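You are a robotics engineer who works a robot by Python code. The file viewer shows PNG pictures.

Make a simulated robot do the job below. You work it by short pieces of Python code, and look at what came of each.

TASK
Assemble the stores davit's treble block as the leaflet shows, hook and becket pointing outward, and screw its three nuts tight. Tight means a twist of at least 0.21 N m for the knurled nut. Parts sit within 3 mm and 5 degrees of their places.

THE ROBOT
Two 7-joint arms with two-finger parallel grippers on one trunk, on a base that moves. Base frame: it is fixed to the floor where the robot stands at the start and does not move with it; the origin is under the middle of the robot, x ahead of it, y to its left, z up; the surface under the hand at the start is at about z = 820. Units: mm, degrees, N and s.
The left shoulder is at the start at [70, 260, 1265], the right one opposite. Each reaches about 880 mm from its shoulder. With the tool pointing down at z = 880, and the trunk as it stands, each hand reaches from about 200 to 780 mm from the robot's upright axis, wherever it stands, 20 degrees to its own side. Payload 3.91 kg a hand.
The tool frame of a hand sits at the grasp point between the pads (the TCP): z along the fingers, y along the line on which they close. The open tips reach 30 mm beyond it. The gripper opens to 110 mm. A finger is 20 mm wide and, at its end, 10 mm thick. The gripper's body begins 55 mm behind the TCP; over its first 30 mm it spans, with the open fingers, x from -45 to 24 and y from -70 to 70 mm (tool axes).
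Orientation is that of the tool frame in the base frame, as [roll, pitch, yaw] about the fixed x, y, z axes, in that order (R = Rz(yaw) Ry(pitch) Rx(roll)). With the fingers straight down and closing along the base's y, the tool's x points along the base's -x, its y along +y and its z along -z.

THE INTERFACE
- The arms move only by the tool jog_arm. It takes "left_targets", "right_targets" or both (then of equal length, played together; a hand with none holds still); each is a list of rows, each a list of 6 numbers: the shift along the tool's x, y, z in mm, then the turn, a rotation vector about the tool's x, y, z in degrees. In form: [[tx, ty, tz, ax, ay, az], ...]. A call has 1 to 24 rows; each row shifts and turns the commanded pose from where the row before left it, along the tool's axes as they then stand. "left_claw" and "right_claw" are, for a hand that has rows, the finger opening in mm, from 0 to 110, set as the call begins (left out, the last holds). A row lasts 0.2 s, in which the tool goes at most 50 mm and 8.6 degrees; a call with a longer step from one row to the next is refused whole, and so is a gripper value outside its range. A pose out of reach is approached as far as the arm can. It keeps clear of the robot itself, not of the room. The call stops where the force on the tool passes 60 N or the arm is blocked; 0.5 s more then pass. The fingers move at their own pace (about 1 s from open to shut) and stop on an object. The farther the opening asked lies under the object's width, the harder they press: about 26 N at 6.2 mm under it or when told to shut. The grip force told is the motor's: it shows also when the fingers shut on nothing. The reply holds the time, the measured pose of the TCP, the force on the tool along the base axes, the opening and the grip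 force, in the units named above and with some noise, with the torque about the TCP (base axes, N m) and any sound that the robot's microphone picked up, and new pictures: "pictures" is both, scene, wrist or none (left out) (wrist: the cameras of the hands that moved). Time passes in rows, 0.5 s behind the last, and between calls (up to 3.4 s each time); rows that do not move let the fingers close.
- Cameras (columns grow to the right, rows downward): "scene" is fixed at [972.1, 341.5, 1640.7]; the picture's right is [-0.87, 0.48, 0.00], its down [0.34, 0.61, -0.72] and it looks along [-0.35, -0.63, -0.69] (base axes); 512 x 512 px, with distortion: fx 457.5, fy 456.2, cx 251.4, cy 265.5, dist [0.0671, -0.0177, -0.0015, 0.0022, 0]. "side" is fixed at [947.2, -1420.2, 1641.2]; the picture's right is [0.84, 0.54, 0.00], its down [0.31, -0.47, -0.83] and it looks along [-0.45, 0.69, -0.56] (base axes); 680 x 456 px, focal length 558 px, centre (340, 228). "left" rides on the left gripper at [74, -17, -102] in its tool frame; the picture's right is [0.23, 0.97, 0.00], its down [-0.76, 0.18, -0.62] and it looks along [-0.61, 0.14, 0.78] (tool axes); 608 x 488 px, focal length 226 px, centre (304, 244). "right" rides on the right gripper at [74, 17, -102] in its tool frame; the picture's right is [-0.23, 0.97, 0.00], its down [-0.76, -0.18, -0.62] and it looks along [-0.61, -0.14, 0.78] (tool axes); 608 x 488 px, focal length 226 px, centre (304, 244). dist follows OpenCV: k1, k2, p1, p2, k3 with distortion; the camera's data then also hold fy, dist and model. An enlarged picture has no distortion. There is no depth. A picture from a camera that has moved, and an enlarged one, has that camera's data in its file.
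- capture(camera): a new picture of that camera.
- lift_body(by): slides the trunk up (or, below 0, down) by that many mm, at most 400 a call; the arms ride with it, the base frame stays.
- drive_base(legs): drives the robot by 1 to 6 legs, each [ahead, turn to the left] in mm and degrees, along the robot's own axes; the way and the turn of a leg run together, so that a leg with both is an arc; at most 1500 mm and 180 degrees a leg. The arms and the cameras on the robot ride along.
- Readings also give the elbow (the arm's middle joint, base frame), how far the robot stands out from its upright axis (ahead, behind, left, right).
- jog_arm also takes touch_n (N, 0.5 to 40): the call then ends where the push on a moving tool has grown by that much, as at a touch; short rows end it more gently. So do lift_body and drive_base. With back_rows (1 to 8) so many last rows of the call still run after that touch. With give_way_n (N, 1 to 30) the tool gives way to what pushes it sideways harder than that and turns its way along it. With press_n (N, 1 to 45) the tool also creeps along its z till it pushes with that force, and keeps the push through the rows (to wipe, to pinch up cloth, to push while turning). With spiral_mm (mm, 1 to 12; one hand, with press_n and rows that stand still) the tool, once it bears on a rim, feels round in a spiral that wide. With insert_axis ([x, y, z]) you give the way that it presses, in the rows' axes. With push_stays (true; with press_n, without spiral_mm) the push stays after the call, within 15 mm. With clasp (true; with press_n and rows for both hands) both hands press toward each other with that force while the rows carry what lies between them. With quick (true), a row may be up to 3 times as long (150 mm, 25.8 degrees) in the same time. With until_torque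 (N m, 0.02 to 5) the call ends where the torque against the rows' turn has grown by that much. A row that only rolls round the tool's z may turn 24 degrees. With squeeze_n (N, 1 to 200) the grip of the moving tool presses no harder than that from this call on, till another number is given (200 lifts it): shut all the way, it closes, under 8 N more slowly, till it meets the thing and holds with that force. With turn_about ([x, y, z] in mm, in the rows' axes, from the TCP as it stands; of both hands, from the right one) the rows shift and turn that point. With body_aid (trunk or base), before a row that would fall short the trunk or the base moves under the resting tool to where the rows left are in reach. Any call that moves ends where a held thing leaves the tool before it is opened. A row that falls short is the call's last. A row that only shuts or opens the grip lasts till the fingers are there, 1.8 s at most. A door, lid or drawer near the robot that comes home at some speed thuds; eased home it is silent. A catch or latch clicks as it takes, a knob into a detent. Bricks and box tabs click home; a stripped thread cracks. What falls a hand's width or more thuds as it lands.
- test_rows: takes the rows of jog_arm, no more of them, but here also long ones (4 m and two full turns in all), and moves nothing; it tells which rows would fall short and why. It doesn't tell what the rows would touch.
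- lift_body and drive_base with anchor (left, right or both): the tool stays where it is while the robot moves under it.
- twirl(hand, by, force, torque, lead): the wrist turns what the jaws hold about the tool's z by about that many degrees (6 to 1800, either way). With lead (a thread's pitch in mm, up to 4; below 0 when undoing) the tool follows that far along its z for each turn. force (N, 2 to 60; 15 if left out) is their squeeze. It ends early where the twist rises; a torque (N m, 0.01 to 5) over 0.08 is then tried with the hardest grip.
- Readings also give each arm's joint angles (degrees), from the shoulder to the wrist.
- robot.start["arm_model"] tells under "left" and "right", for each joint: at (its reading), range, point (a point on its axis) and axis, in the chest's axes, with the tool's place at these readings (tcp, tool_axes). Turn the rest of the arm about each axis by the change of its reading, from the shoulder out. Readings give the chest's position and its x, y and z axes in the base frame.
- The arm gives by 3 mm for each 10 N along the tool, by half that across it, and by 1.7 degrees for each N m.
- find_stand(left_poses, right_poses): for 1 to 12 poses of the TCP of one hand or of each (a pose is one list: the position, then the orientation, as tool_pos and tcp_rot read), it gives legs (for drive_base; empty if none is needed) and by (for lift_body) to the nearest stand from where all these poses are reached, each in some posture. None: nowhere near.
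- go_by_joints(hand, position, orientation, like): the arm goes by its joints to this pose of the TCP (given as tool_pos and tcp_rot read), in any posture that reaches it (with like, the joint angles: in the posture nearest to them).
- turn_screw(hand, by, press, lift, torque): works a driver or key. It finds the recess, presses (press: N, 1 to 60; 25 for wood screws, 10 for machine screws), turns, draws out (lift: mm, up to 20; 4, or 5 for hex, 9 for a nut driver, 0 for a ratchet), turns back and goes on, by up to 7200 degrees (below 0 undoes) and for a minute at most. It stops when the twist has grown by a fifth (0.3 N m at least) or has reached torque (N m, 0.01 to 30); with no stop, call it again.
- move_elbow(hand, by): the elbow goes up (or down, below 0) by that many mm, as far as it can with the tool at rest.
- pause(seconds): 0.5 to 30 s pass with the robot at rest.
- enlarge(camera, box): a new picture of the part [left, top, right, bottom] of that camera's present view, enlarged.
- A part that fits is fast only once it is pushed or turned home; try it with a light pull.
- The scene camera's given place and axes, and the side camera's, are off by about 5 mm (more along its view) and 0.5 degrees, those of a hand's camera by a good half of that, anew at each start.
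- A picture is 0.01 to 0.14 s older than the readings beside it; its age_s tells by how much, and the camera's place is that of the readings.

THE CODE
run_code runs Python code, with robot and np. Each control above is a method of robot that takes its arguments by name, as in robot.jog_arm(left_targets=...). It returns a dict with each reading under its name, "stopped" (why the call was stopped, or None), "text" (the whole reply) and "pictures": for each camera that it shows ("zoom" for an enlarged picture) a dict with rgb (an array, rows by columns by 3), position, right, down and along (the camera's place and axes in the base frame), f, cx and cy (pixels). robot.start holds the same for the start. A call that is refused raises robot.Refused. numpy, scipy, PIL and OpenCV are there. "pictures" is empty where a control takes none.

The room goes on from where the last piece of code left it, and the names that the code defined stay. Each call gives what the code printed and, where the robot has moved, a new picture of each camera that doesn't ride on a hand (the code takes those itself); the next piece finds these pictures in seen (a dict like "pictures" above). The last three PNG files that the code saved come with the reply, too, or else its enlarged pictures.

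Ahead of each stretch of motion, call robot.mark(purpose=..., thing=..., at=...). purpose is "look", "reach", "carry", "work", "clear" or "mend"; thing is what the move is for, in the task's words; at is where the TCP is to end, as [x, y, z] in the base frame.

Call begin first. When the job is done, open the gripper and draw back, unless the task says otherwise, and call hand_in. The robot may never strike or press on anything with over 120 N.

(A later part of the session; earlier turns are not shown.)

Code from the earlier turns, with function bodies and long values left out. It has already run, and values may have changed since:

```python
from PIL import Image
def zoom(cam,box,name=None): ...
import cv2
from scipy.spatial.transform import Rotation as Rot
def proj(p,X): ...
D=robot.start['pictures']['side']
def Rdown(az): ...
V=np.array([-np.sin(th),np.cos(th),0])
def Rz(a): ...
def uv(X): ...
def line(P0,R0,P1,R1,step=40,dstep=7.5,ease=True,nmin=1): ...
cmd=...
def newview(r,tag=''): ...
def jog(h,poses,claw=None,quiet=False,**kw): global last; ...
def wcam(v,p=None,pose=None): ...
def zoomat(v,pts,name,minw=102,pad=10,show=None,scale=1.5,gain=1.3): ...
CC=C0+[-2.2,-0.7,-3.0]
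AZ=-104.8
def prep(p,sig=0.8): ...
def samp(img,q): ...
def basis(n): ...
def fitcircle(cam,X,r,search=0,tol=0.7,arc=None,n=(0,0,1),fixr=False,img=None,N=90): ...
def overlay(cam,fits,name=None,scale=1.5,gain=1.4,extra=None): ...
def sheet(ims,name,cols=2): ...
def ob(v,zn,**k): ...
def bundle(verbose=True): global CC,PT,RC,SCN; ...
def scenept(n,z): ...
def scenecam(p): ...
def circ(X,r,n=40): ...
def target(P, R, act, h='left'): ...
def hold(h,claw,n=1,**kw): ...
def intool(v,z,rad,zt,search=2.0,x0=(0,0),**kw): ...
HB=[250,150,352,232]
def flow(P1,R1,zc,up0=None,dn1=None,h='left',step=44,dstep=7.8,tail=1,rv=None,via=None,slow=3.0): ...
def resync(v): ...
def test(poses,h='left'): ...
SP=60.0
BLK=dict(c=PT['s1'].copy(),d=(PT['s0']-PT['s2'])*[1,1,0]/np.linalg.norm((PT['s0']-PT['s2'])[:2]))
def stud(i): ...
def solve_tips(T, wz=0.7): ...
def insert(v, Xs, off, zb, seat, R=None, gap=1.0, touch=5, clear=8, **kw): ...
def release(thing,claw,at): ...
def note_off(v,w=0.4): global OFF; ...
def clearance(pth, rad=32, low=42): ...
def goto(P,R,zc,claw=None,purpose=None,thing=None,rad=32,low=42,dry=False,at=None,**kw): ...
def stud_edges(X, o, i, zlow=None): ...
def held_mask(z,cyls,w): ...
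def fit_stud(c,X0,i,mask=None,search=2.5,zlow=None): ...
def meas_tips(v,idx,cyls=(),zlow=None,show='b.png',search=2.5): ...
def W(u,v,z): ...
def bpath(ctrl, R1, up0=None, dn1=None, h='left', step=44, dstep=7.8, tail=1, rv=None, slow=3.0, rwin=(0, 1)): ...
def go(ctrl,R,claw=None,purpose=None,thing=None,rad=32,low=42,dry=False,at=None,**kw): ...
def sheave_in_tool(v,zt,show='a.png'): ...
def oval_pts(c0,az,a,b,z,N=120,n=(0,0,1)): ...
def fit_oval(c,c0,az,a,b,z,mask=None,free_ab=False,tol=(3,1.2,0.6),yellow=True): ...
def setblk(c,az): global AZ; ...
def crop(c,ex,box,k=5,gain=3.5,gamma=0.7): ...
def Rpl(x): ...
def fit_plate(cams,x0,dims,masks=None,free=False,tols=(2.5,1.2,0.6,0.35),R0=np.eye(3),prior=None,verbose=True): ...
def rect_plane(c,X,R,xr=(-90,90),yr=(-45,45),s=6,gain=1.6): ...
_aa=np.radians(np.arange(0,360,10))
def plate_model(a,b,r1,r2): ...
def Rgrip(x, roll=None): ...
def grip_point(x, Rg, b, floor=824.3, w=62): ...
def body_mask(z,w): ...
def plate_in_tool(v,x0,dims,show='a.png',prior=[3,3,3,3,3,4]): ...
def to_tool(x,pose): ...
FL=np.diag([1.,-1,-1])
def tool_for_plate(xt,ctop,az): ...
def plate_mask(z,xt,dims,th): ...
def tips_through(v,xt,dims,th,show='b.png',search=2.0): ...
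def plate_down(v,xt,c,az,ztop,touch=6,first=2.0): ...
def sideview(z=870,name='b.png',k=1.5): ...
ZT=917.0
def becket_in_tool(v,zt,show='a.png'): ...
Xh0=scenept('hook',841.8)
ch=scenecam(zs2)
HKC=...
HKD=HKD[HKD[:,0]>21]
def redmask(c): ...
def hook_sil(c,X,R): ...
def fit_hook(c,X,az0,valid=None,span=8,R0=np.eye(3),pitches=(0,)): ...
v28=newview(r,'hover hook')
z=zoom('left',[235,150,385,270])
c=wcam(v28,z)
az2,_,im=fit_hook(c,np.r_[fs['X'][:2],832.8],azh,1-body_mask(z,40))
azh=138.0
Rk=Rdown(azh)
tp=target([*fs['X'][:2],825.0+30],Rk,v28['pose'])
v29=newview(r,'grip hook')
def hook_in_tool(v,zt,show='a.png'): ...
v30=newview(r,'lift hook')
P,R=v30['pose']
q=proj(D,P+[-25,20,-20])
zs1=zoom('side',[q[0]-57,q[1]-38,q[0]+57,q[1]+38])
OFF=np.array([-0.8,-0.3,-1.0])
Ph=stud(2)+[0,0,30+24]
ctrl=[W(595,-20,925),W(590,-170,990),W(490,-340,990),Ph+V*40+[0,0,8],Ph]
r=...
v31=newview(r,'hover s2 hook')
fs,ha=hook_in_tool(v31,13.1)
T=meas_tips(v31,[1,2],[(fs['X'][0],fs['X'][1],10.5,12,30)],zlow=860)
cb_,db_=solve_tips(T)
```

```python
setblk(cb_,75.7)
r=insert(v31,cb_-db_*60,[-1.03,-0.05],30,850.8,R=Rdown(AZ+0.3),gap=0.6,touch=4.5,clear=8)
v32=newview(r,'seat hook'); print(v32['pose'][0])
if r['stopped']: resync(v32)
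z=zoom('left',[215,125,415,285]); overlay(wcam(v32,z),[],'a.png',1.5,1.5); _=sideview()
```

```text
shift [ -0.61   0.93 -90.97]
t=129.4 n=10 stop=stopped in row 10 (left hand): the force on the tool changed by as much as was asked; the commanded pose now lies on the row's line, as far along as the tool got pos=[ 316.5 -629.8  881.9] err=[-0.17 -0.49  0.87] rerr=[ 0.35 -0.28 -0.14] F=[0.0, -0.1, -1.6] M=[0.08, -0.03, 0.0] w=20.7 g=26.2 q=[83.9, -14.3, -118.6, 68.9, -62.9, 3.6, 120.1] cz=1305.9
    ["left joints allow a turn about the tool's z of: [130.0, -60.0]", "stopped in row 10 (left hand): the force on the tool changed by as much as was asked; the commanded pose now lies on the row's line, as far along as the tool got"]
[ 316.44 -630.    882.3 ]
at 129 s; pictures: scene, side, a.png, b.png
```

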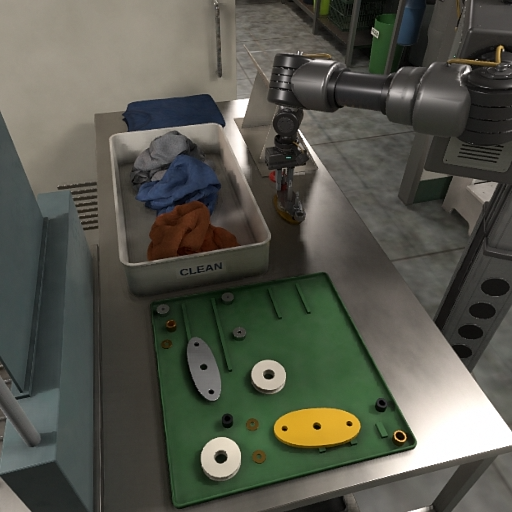

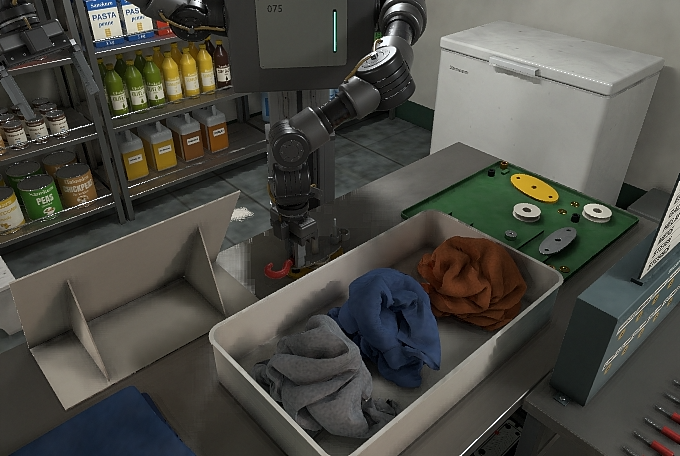

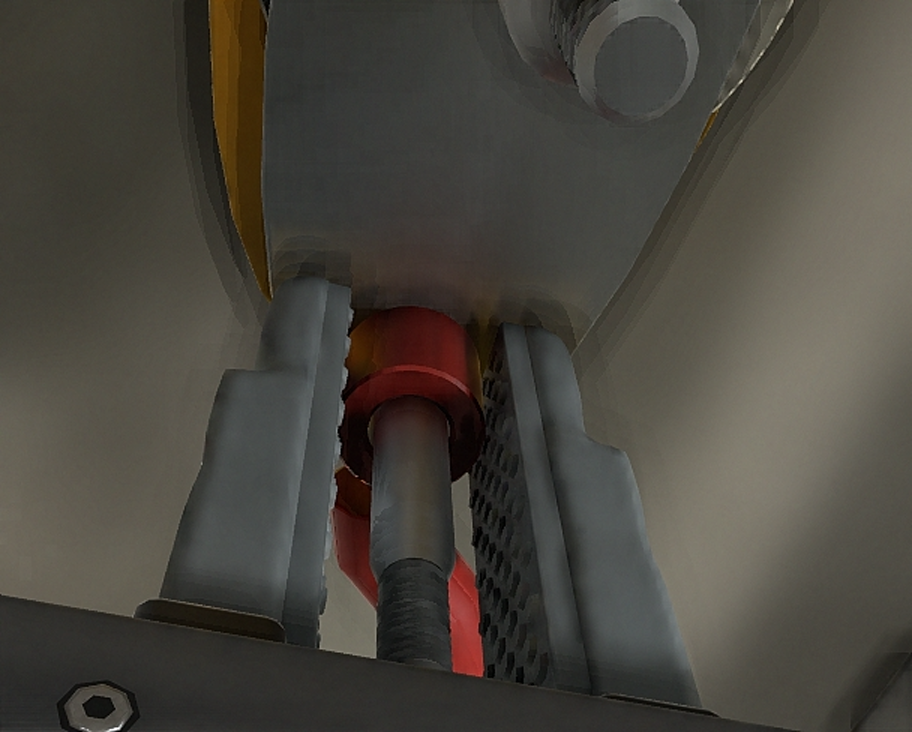

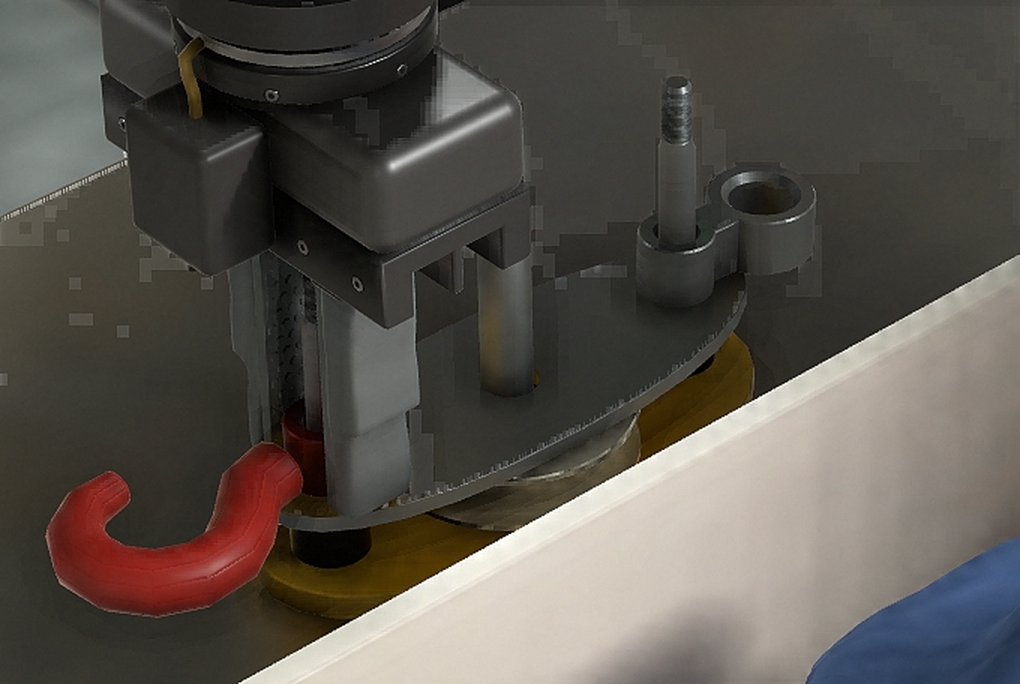

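```python
def pick_round(X,rbore,thing,ctrl,ztip,R=None,claw=32,up0=958,hover=888,zf=0.9,rv=None,rwin=(0,1),name=None):
    global OFF
    R=Rdown(AZ) if R is None else R
    r=go(ctrl+[[*X[:2],hover]],R,up0=up0,low=31,rad=34,claw=max(claw,34),purpose='reach',thing=thing,at=[*X[:2],ztip+30],rwin=rwin)
    v=newview(r,'hover '+thing); print('offset',v['pose'][0]-cmd['left'][0])
    z=zoomat(v,[X],'p'); c=wcam(v,z); f=fitcircle(c,X-[0,0,zf],rbore,search=4,tol=0.4); print(f['X'],round(f['r'],3),round(f['frac'],2)); overlay(c,[f],'c.png',1)
    assert f['frac']>0.7 and abs(f['r']-rbore)<0.2
    if name: ob(v,'p',**{name:proj(c,f['X']+[0,0,zf])})
    tp=target([*f['X'][:2],ztip+30],R,v['pose'])
    r=jog('left',line(*cmd['left'],*tp,step=10),claw=claw,touch_n=3)
    if r['stopped']:
        v2_=newview(r,'touch'); resync(v2_); print('touched',v2_['pose'][0])
        assert v2_['pose'][0][2]<ztip+30+2.5
    r=hold('left',0); vg=newview(r,'grip '+thing)
    z=zoom('left',HB); vg['z']['held']=z; zt=vg['pose'][0][2]-(X[2]-zf); f,c=intool(vg,z,rbore,zt); k=rbore/f['r']
    print('in tool',f['X'],round(f['r'],3),round(f['frac'],2),'by size',CC+(f['X']-CC)*k); overlay(c,[f],'a.png',1)
    return v,vg,0.5*(zt+(CC+(f['X']-CC)*k)[2])
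OFF=np.array([-0.8,0.5,0.5])
release('hook',34,[316,-630,960])
Xp=PT['bushC'].copy(); Xp[2]=841.3
v33,v34,zt=pick_round(Xp,7.55,'bronze bush',[W(520,-400,1000),W(740,-220,1010),[*Xp[:2],950]],832.3,zf=1.0,name='bushC')
_=sideview()
```

```text
rows 21 clear(basket,studs,tray) (13, 20, 29) every row is in reach
t=135.7 n=21 stop=None pos=[ 809.1 -311.8  887.2] err=[-0.23  1.37 -0.3 ] rerr=[ 0.1  -0.02  0.1 ] F=[0.5, 0.9, 0.1] M=[-0.02, 0.0, -0.01] w=33.6 g=0.1 q=[85.7, 42.8, -125.7, 56.7, -54.9, 17.1, 54.9] cz=1311.1
    ["left joints allow a turn about the tool's z of: [240.0, -140.0]"]
offset [-0.07  0.85  1.15]
[ 808.93 -313.51  840.3 ] 7.593 1.0
t=137.2 n=4 stop=None pos=[ 808.4 -313.1  862.3] err=[-0.6   1.25  1.15] rerr=[ 0.22 -0.1   0.19] F=[0.5, 0.1, -0.2] M=[0.03, -0.04, 0.01] w=31.6 g=0.1 q=[82.1, 41.1, -125.3, 53.1, -52.6, 17.6, 54.4] cz=1311.1
    ["left joints allow a turn about the tool's z of: [240.0, -140.0]"]
t=137.9 n=1 stop=None pos=[ 808.5 -313.2  862.2] err=[-0.5   1.15  1.05] rerr=[ 0.22 -0.1   0.19] F=[-0.2, 0.3, -0.3] M=[0.01, 0.06, 0.0] w=20.4 g=26.0 q=[82.0, 41.0, -125.3, 53.0, -52.6, 17.6, 54.4] cz=1311.1
    ["left joints allow a turn about the tool's z of: [240.0, -140.0]"]
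in tool [-0.57  0.22 22.74] 7.644 1.0 by size [ 0.34 -0.   21.16]
at 138 s; pictures: scene, side, c.png, a.png, b.png
```

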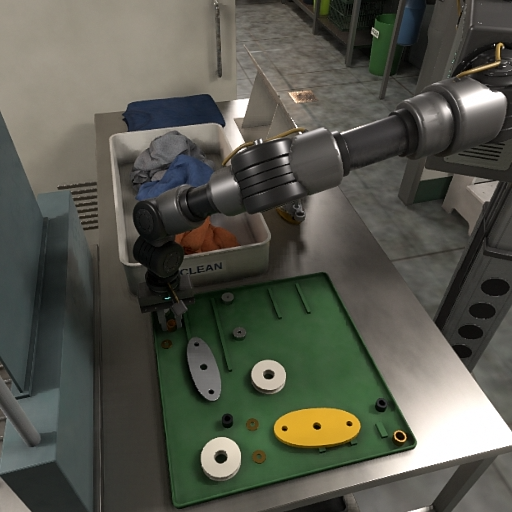

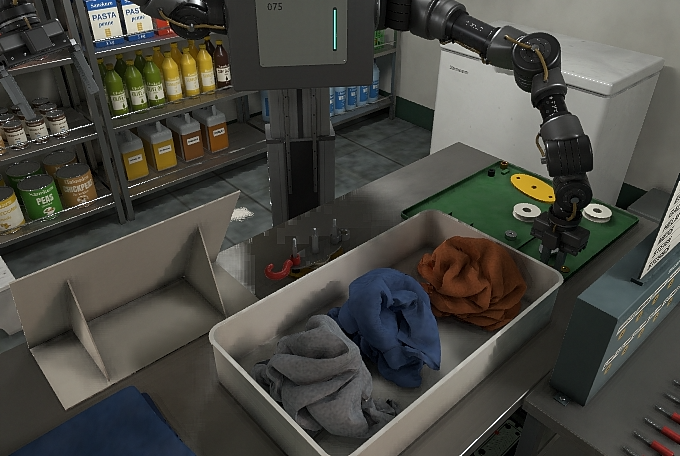

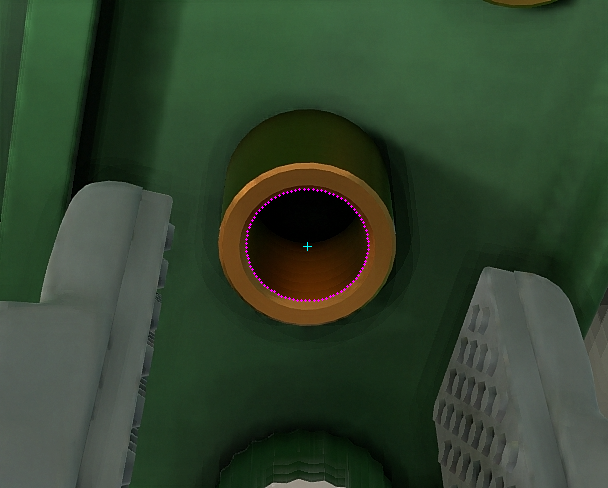

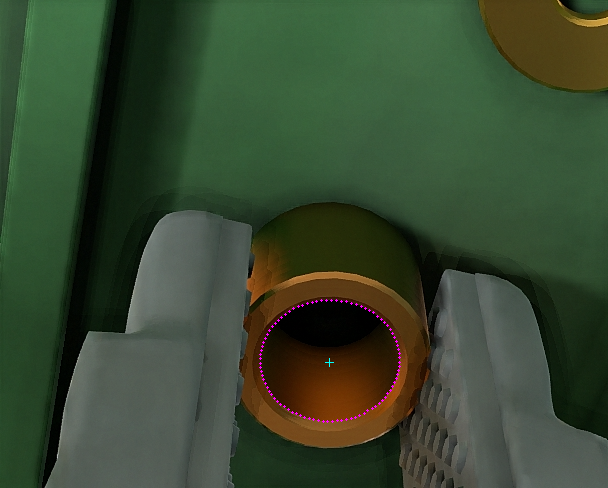

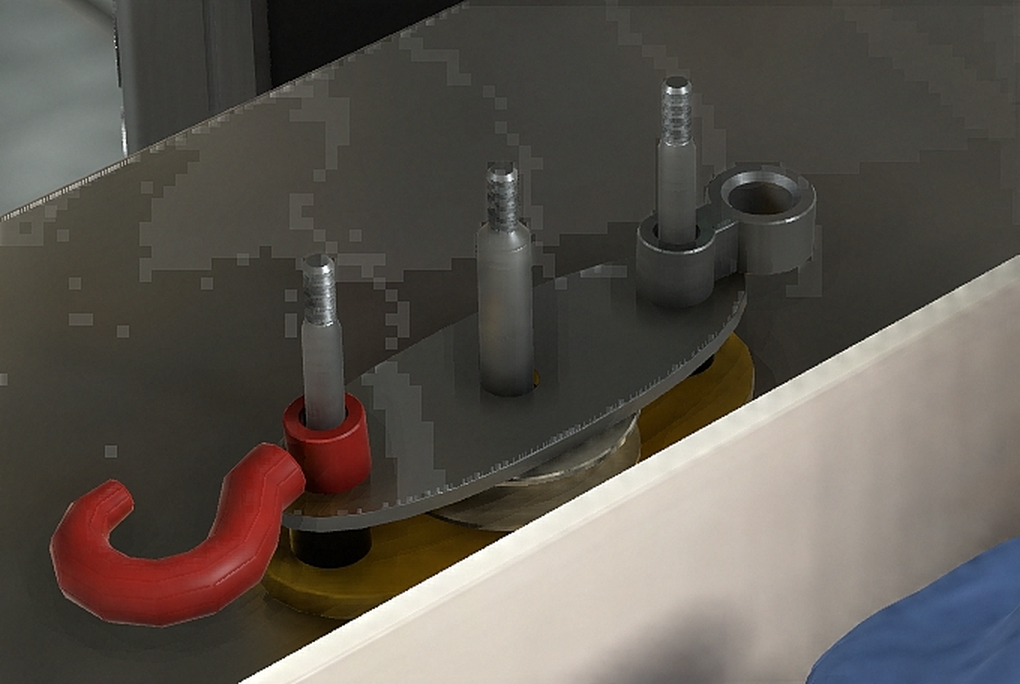

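```python
def place_round(i,rbore,rout,zt,thing,seat,ctrl,up0=885,gap=1.0,h=17.1,zlow=None,rwin=(0,1),hov=25,R=None):
    global OFF
    R=Rdown(AZ) if R is None else R
    OFF=np.array([-0.7,-0.3,np.clip(OFF[2],-1,1)]); zb=zt+h
    Ph=stud(i)+[0,0,zb+hov]
    r=go(ctrl+[Ph+V*35+[0,0,6],Ph],R,up0=up0,low=zb+1,rad=34,purpose='carry',thing=thing,at=[*stud(i)[:2],seat+zb],rwin=rwin)
    v=newview(r,'hover stud '+thing); note_off(v)
    z=zoom('left',HB); v['z']['held']=z; f,c=intool(v,z,rbore,zt); print('in tool',f['X'],round(f['r'],3),round(f['frac'],2)); im=overlay(c,[f],None,1)
    assert f['frac']>0.6 and abs(f['r']-rbore)<0.15
    T=meas_tips(v,[0] if i==0 else [i-1,i],[(f['X'][0],f['X'][1],rout,zt-1,zb)],zlow=zlow or seat+10); cb,db=solve_tips(T)
    Xs=cb+db*SP*(1-i); assert np.linalg.norm((Xs-stud(i))[:2])<2.2 and abs(Xs[2]-ZT)<2
    r=insert(v,Xs,f['X'],zb,seat,R=R,gap=gap,touch=4.5)
    v2_=newview(r,'seat '+thing); print('underside at',v2_['pose'][0][2]-zb,'seat',seat)
    if r['stopped']: resync(v2_)
    z=zoom('left',[220,110,400,254]); sheet([im,overlay(wcam(v2_,z),[],None,1,1.5)],'a.png')
    return v,v2_,cb,db
v35,v36,cb_,db_=place_round(1,7.55,11,21.4,'bronze bush',850.8,[[*Xp[:2],965],W(740,-220,1020),W(520,-390,1005)])
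_=sideview(name='c.png')
```

```text
rows 19 clear(basket,studs,tray) (22, 25, 30) every row is in reach
t=142.1 n=19 stop=None pos=[ 332.8 -573.1  979.2] err=[ 1.01 -0.83 -0.8 ] rerr=[ 0.1  -0.02  0.1 ] F=[0.5, -0.5, -0.3] M=[0.01, 0.0, 0.0] w=20.4 g=26.2 q=[94.3, -3.2, -109.6, 94.8, -70.0, 2.8, 132.2] cz=1307.4
    ["left joints allow a turn about the tool's z of: [320.0, -40.0]"]
in tool [ 0.17  0.03 21.4 ] 7.586 0.91
tip 0 [ 346.15 -514.87  917.  ] score 4.91 seen 1.0 d [ 0.24 -0.44  0.  ]
tip 1 [ 331.37 -572.93  917.  ] score 4.35 seen 0.7 d [ 0.28 -0.36  0.  ]
block here [ 331.37 -573.02  916.83] az 75.72 k 1.001
shift [ -2.01   0.19 -90.28]
t=146.2 n=10 stop=None pos=[ 332.  -573.6  890.9] err=[ 2.21 -1.52  1.18] rerr=[ 0.13 -0.09  0.19] F=[1.7, -1.8, 0.0] M=[-0.02, -0.02, 0.01] w=20.4 g=25.9 q=[84.8, -5.4, -116.2, 86.7, -64.3, -3.8, 126.9] cz=1307.7
    ["left joints allow a turn about the tool's z of: [310.0, -50.0]"]
underside at 852.4767006955828 seat 850.8
at 146 s; pictures: scene, side, b.png, a.png, c.png
```

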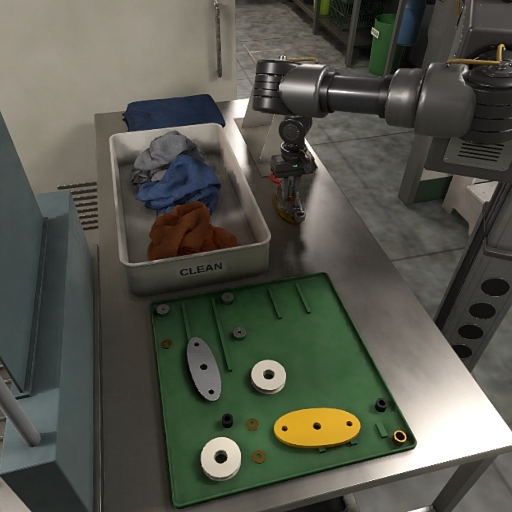

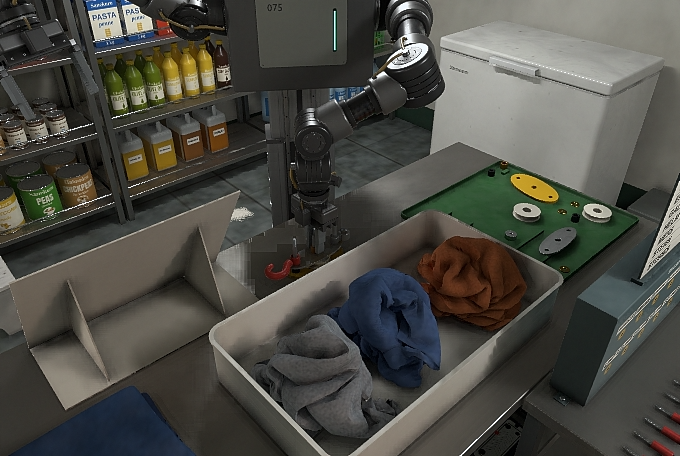

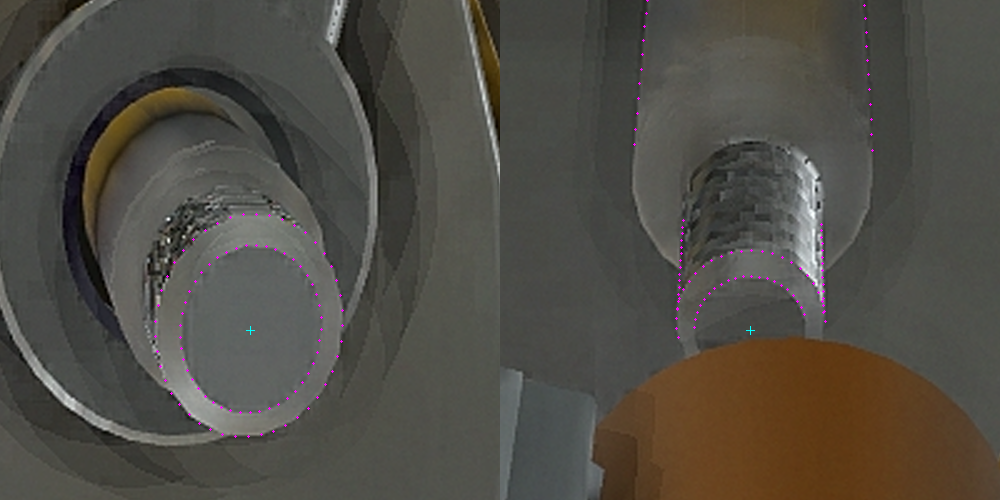

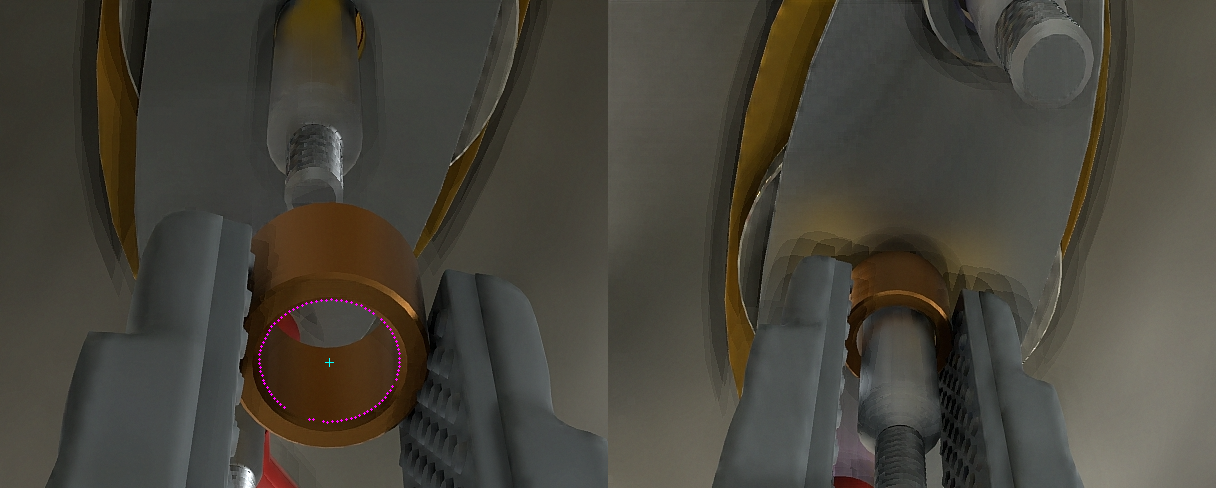

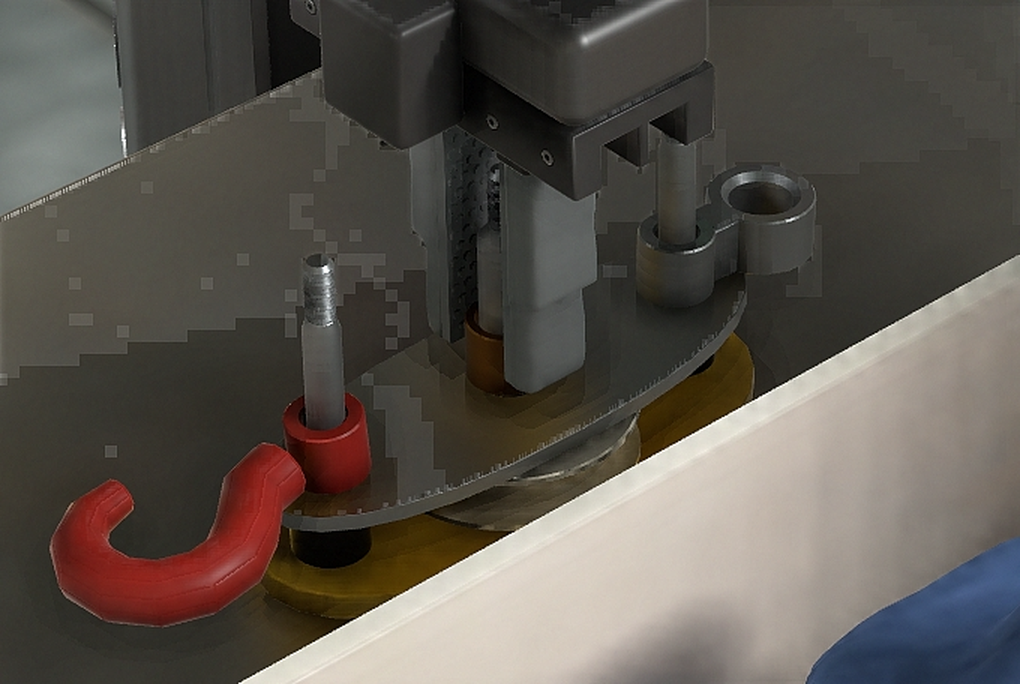

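```python
def pick_sheave(name,ctrl,R=None,rwin=(0,1)):
    global OFF
    R=Rdown(AZ) if R is None else R; X=scenept(name,841.0); print(X,uv(X))
    r=go(ctrl+[[*X[:2],925],[*X[:2],884]],R,up0=958,low=31,rad=52,claw=82,purpose='reach',thing='sheave',at=[*X[:2],854.6],rwin=rwin)
    v=newview(r,'hover '+name); print('offset',v['pose'][0]-cmd['left'][0])
    z=zoomat(v,circ(X,37),'p',pad=6); c=wcam(v,z)
    fh=fitcircle(c,X-[0,0,1],11.45,search=5,tol=0.5); print(fh['X'],round(fh['r'],3),round(fh['frac'],2)); overlay(c,[fh],'c.png',1,1)
    assert fh['frac']>0.7 and abs(fh['r']-11.45)<0.2
    ob(v,'p',**{name:proj(c,fh['X']+[0,0,1])})
    tp=target([*fh['X'][:2],824.2+30],R,v['pose'])
    r=jog('left',line(*cmd['left'],*tp,step=10),touch_n=3)
    if r['stopped']:
        v2_=newview(r,'touch'); resync(v2_); print('touched',v2_['pose'][0]); assert v2_['pose'][0][2]<857
    r=hold('left',0); vg=newview(r,'grip '+name); Xh=sheave_in_tool(vg,15); return v,vg,Xh
setblk([331.3,-572.8],75.7); OFF=np.array([-0.5,0.5,1.0])
release('bronze bush',34,[331,-573,960])
v37,v38,Xh=pick_sheave('sheaveB',[W(490,-340,995),W(620,-150,1000)])
_=sideview()
```

```text
[684.74 -95.49 841.  ] [687.75  70.6  841.  ]
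rows 21 clear(basket,studs,tray) (21, 10, 20) every row is in reach
t=151.4 n=21 stop=None pos=[684.1 -94.7 884.9] err=[-1.14  1.29  1.9 ] rerr=[ 0.07 -0.12 -0.  ] F=[0.2, 0.2, -0.2] M=[0.0, 0.01, -0.01] w=81.7 g=0.0 q=[85.5, 81.6, -122.6, 103.3, -53.9, -8.8, 53.5] cz=1315.3
    ["left joints allow a turn about the tool's z of: [220.0, -120.0]"]
offset [-1.82  1.32  2.69]
[685.32 -95.74 840.  ] 11.481 0.93
t=153.6 n=4 stop=stopped in row 4 (left hand): the force on the tool changed by as much as was asked; the commanded pose now lies on the row's line, as far along as the tool got pos=[685.4 -95.7 853.8] err=[-1.74  1.37  2.29] rerr=[ 0.16 -0.23  0.03] F=[-0.1, 0.5, -0.1] M=[0.0, 0.04, -0.01] w=81.7 g=0.0 q=[81.3, 78.8, -123.7, 100.0, -48.5, -8.5, 52.9] cz=1310.7
    ["left joints allow a turn about the tool's z of: [220.0, -120.0]", "stopped in row 4 (left hand): the force on the tool changed by as much as was asked; the commanded pose now lies on the row's line, as far along as the tool got"]
touched [684.86 -95.74 854.56]
t=154.6 n=1 stop=None pos=[685.4 -95.7 853.7] err=[-1.74  1.37 -0.56] rerr=[ 0.25 -0.25  0.13] F=[-0.3, -0.7, 0.5] M=[0.03, 0.0, 0.01] w=67.8 g=25.9 q=[81.3, 78.8, -123.7, 99.9, -48.5, -8.4, 52.9] cz=1310.8
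    ["left joints allow a turn about the tool's z of: [220.0, -120.0]"]
bore [ 0.32 -0.   15.  ] 11.48 0.89 rim [ 0.3   0.01 14.5 ] 35.06 0.68 scaled [ 0.45 -0.03 14.79]
at 155 s; pictures: scene, side, c.png, a.png, b.png
```

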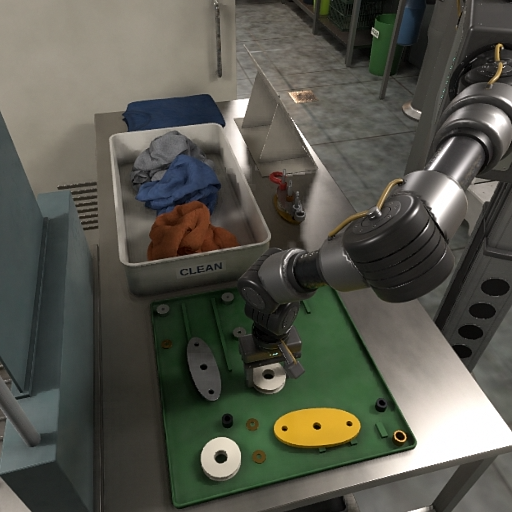

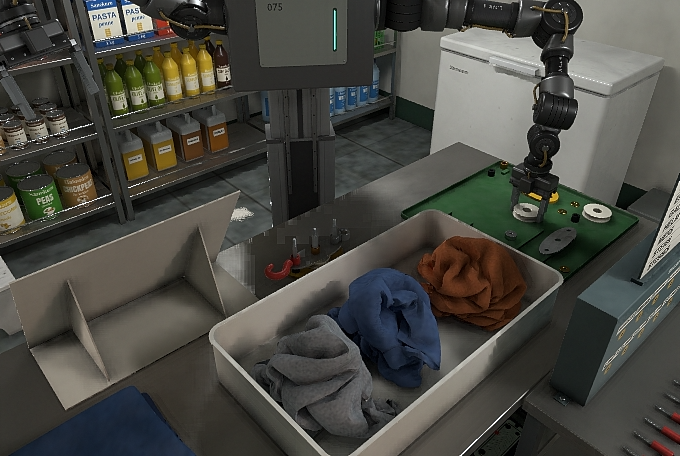

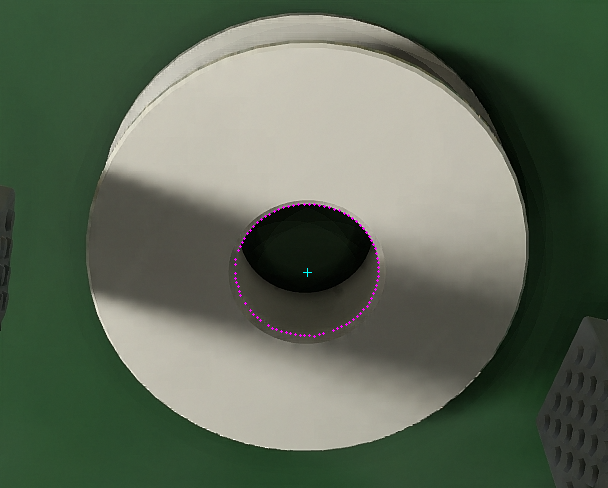

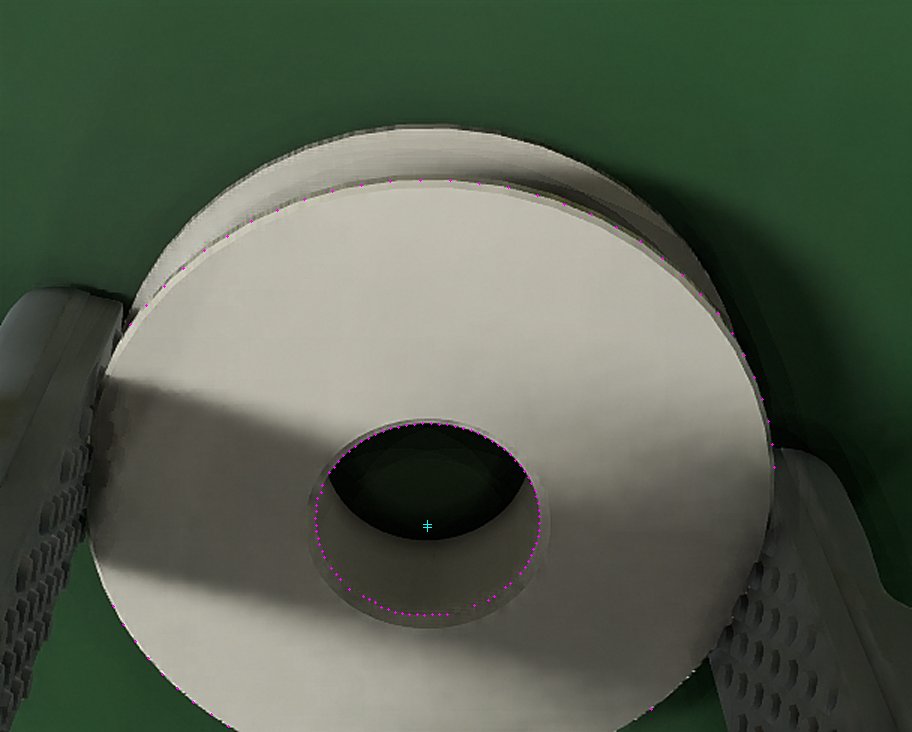

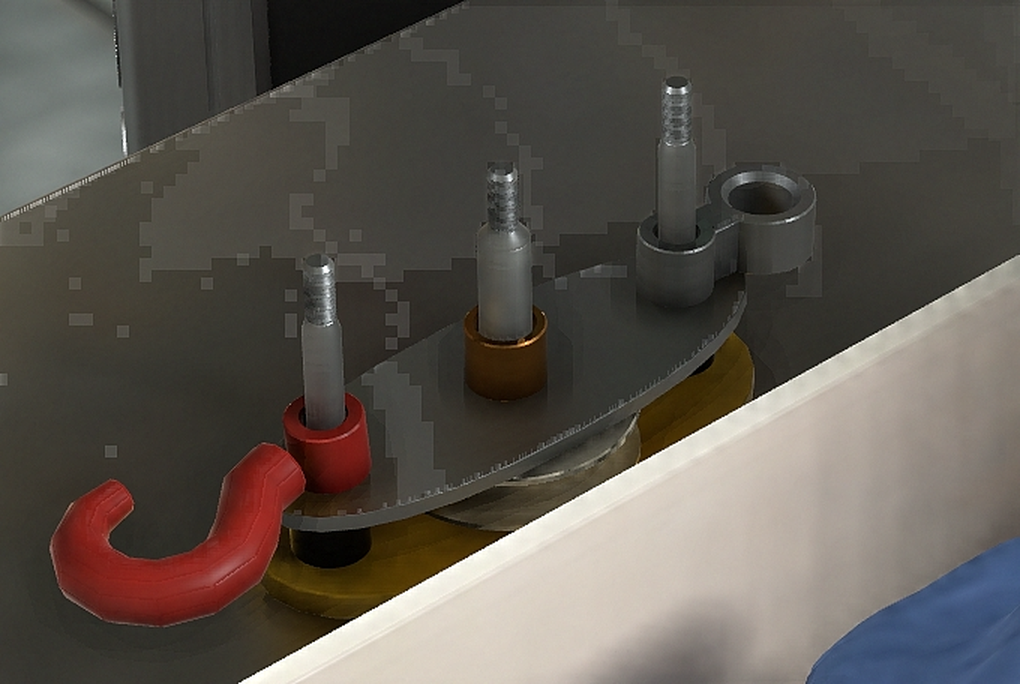

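```python
def sheave_to_bush(ctrl,zbush,up0=882,rwin=(0,1)):
    global OFF
    OFF=np.array([0.6,-0.9,-1.5]); R=Rdown(AZ)
    Pe=np.r_[stud(1)[:2]-(R@np.r_[Xh[:2],0])[:2],zbush+4+30]
    r=go(ctrl+[Pe],R,up0=up0,dn1=972,low=31,rad=40,purpose='carry',thing='sheave',at=[*stud(1)[:2],zbush+13],rwin=rwin,slow=5)
    v=newview(r,'over bush'); print('offset',v['pose'][0]-cmd['left'][0]); return v
def measure_bush(v,zbush,guess=None):
    P,R=v['pose']
    z=zoom('left',[255,165,357,247]); v['z']['bore']=z
    fh,c=intool(v,z,11.45,14.9,search=1.0,tol=0.4,arc=[(40,140),(220,320)],fixr=True,x0=Xh[:2]); print('bore',fh['X'])
    T=meas_tips(v,[0],[(Xh[0],Xh[1],35,14,31)],search=3)
    ct=T[0]['X']-60*BLK['d']; ct[2]=zbush; st=R.T@(ct-P); print('stud axis in tool at bush top',st)
    # shaft silhouette
    img=prep(c); zz=np.linspace(P[2]-896,14,14); best=[]
    for dy in np.arange(-2,2.01,0.05):
        X=np.array([st[0],st[1]+dy,0]); h=(CC-X)[:2]; L=np.linalg.norm(h); t=np.r_[-h[1],h[0],0]/L; e=np.r_[h/L,0]; s=0
        for sg in (1,-1):
            n=sg*t*np.sqrt(1-(7/L)**2)+e*7/L; Q=X+n*7+np.outer(zz,[0,0,1])
            s+=np.sqrt(np.linalg.norm(samp(img,proj(c,Q+n*0.15))[0]-samp(img,proj(c,Q-n*0.15))[0],axis=-1)).sum()
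        best.append((s,st[1]+dy))
    ys=max(best)[1]; print('shaft y',round(ys,2)); return c,fh,np.array([st[0],ys,st[2]])
def show_bush(c,cands,zt):
    sheet([crop(c,[(circ([bx,by,zt],10.45,120),(0,255,0)),(circ([bx,by,zt],8.4,120),(0,255,255))],(185,200,425,315)) for bx,by in cands],'a.png',1)
v39=sheave_to_bush([[685,-95.7,950],W(620,-150,1005),W(490,-340,1000)],868.8)
c,fh,st=measure_bush(v39,868.8); show_bush(c,[st[:2],st[:2]+[0.3,-0.45]],st[2])
```

```text
rows 23 clear(basket,studs,tray) (31, 20, 29) every row is in reach
t=159.4 n=23 stop=None pos=[ 331.6 -570.4  902. ] err=[ 0.98  1.94 -2.3 ] rerr=[ 0.17 -0.15 -0.  ] F=[0.1, -0.2, 0.6] M=[0.0, 0.01, -0.03] w=67.8 g=25.7 q=[85.9, -5.0, -115.7, 87.9, -64.6, -3.2, 127.6] cz=1311.8
    ["left joints allow a turn about the tool's z of: [310.0, -50.0]"]
offset [ 0.26  1.32 -1.58]
bore [ 0.99  0.49 14.9 ]
tip 0 [ 345.74 -514.08  917.  ] score 5.37 seen 1.0 d [-0.38  0.58  0.  ]
stud axis in tool at bush top [-1.26  0.34 33.91]
shaft y 0.34
at 159 s; pictures: scene, side, b.png, a.png
```

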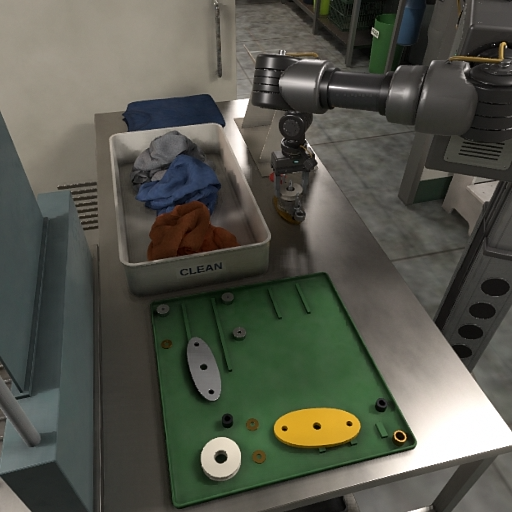

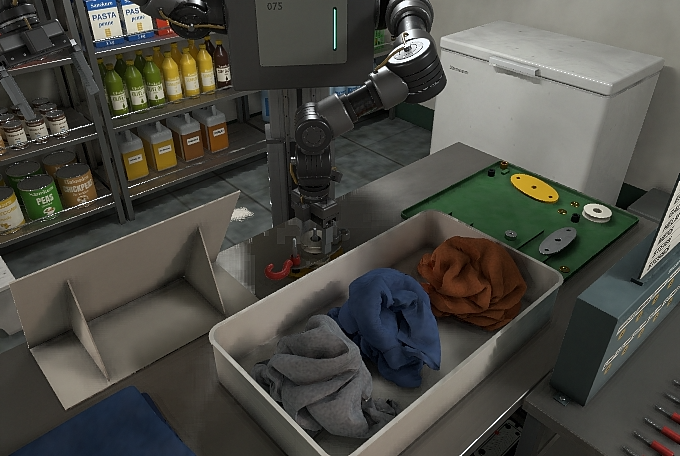

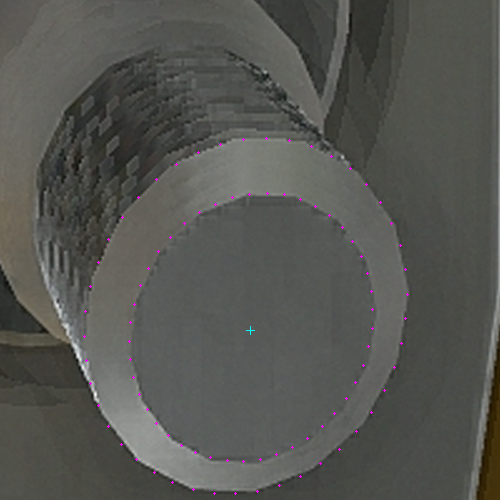

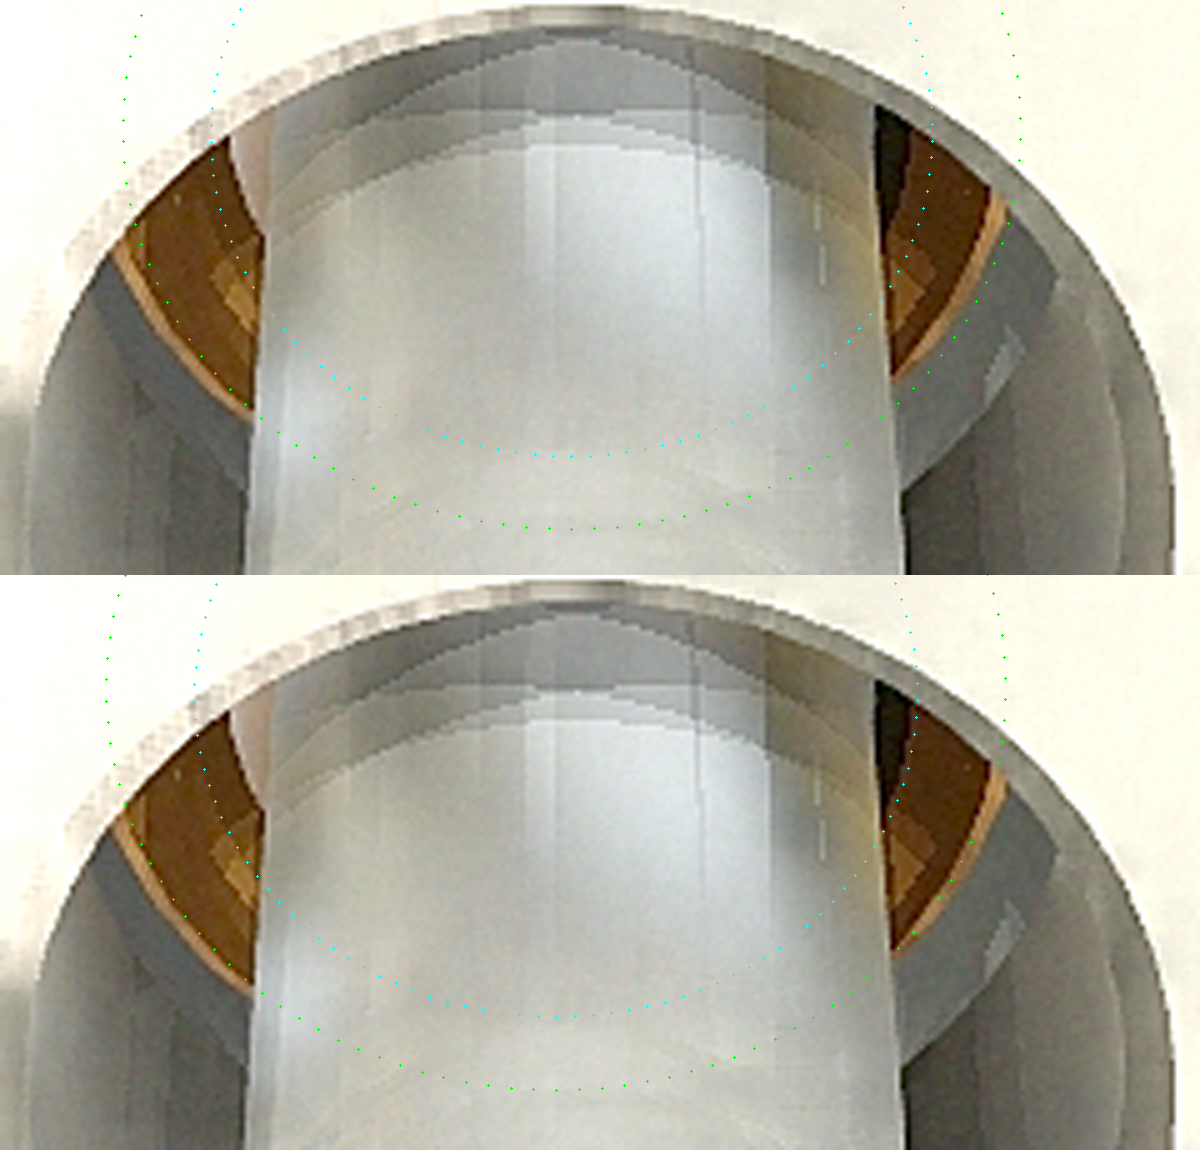

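```python
def sheave_down(v,dxy,seat,gap=1.2):
    P,R=cmd['left']; d=R@np.r_[dxy,0]; dz=v['pose'][0][2]-30-seat-gap
    pth=[(P,R),(P+d-[0,0,0.5],R),(P+d-[0,0,2],R),(P+d-[0,0,6],R),(P+d-[0,0,(6+dz)/2],R),(P+d-[0,0,dz],R)]
    r=jog('left',pth,touch_n=6); v2_=newview(r,'sheave down'); print('underside',v2_['pose'][0][2]-30,'seat',seat)
    if r['stopped']: resync(v2_)
    z=zoom('left',[200,90,420,267]); overlay(wcam(v2_,z),[],'a.png',1.2,1.2); return v2_
v40=sheave_down(v39,[-1.25,-0.1],850.8); _=sideview()
```

```text
t=161.1 n=5 stop=None pos=[ 330.2 -573.8  881.7] err=[-0.02 -0.27 -1.88] rerr=[ 0.14 -0.24 -0.  ] F=[-0.9, -1.3, 0.5] M=[-0.02, -0.02, 0.01] w=67.8 g=25.4 q=[83.4, -5.8, -117.0, 84.8, -63.3, -4.2, 125.5] cz=1311.8
    ["left joints allow a turn about the tool's z of: [310.0, -50.0]"]
underside 852.1304897823586 seat 850.8
at 161 s; pictures: scene, side, a.png, b.png
```

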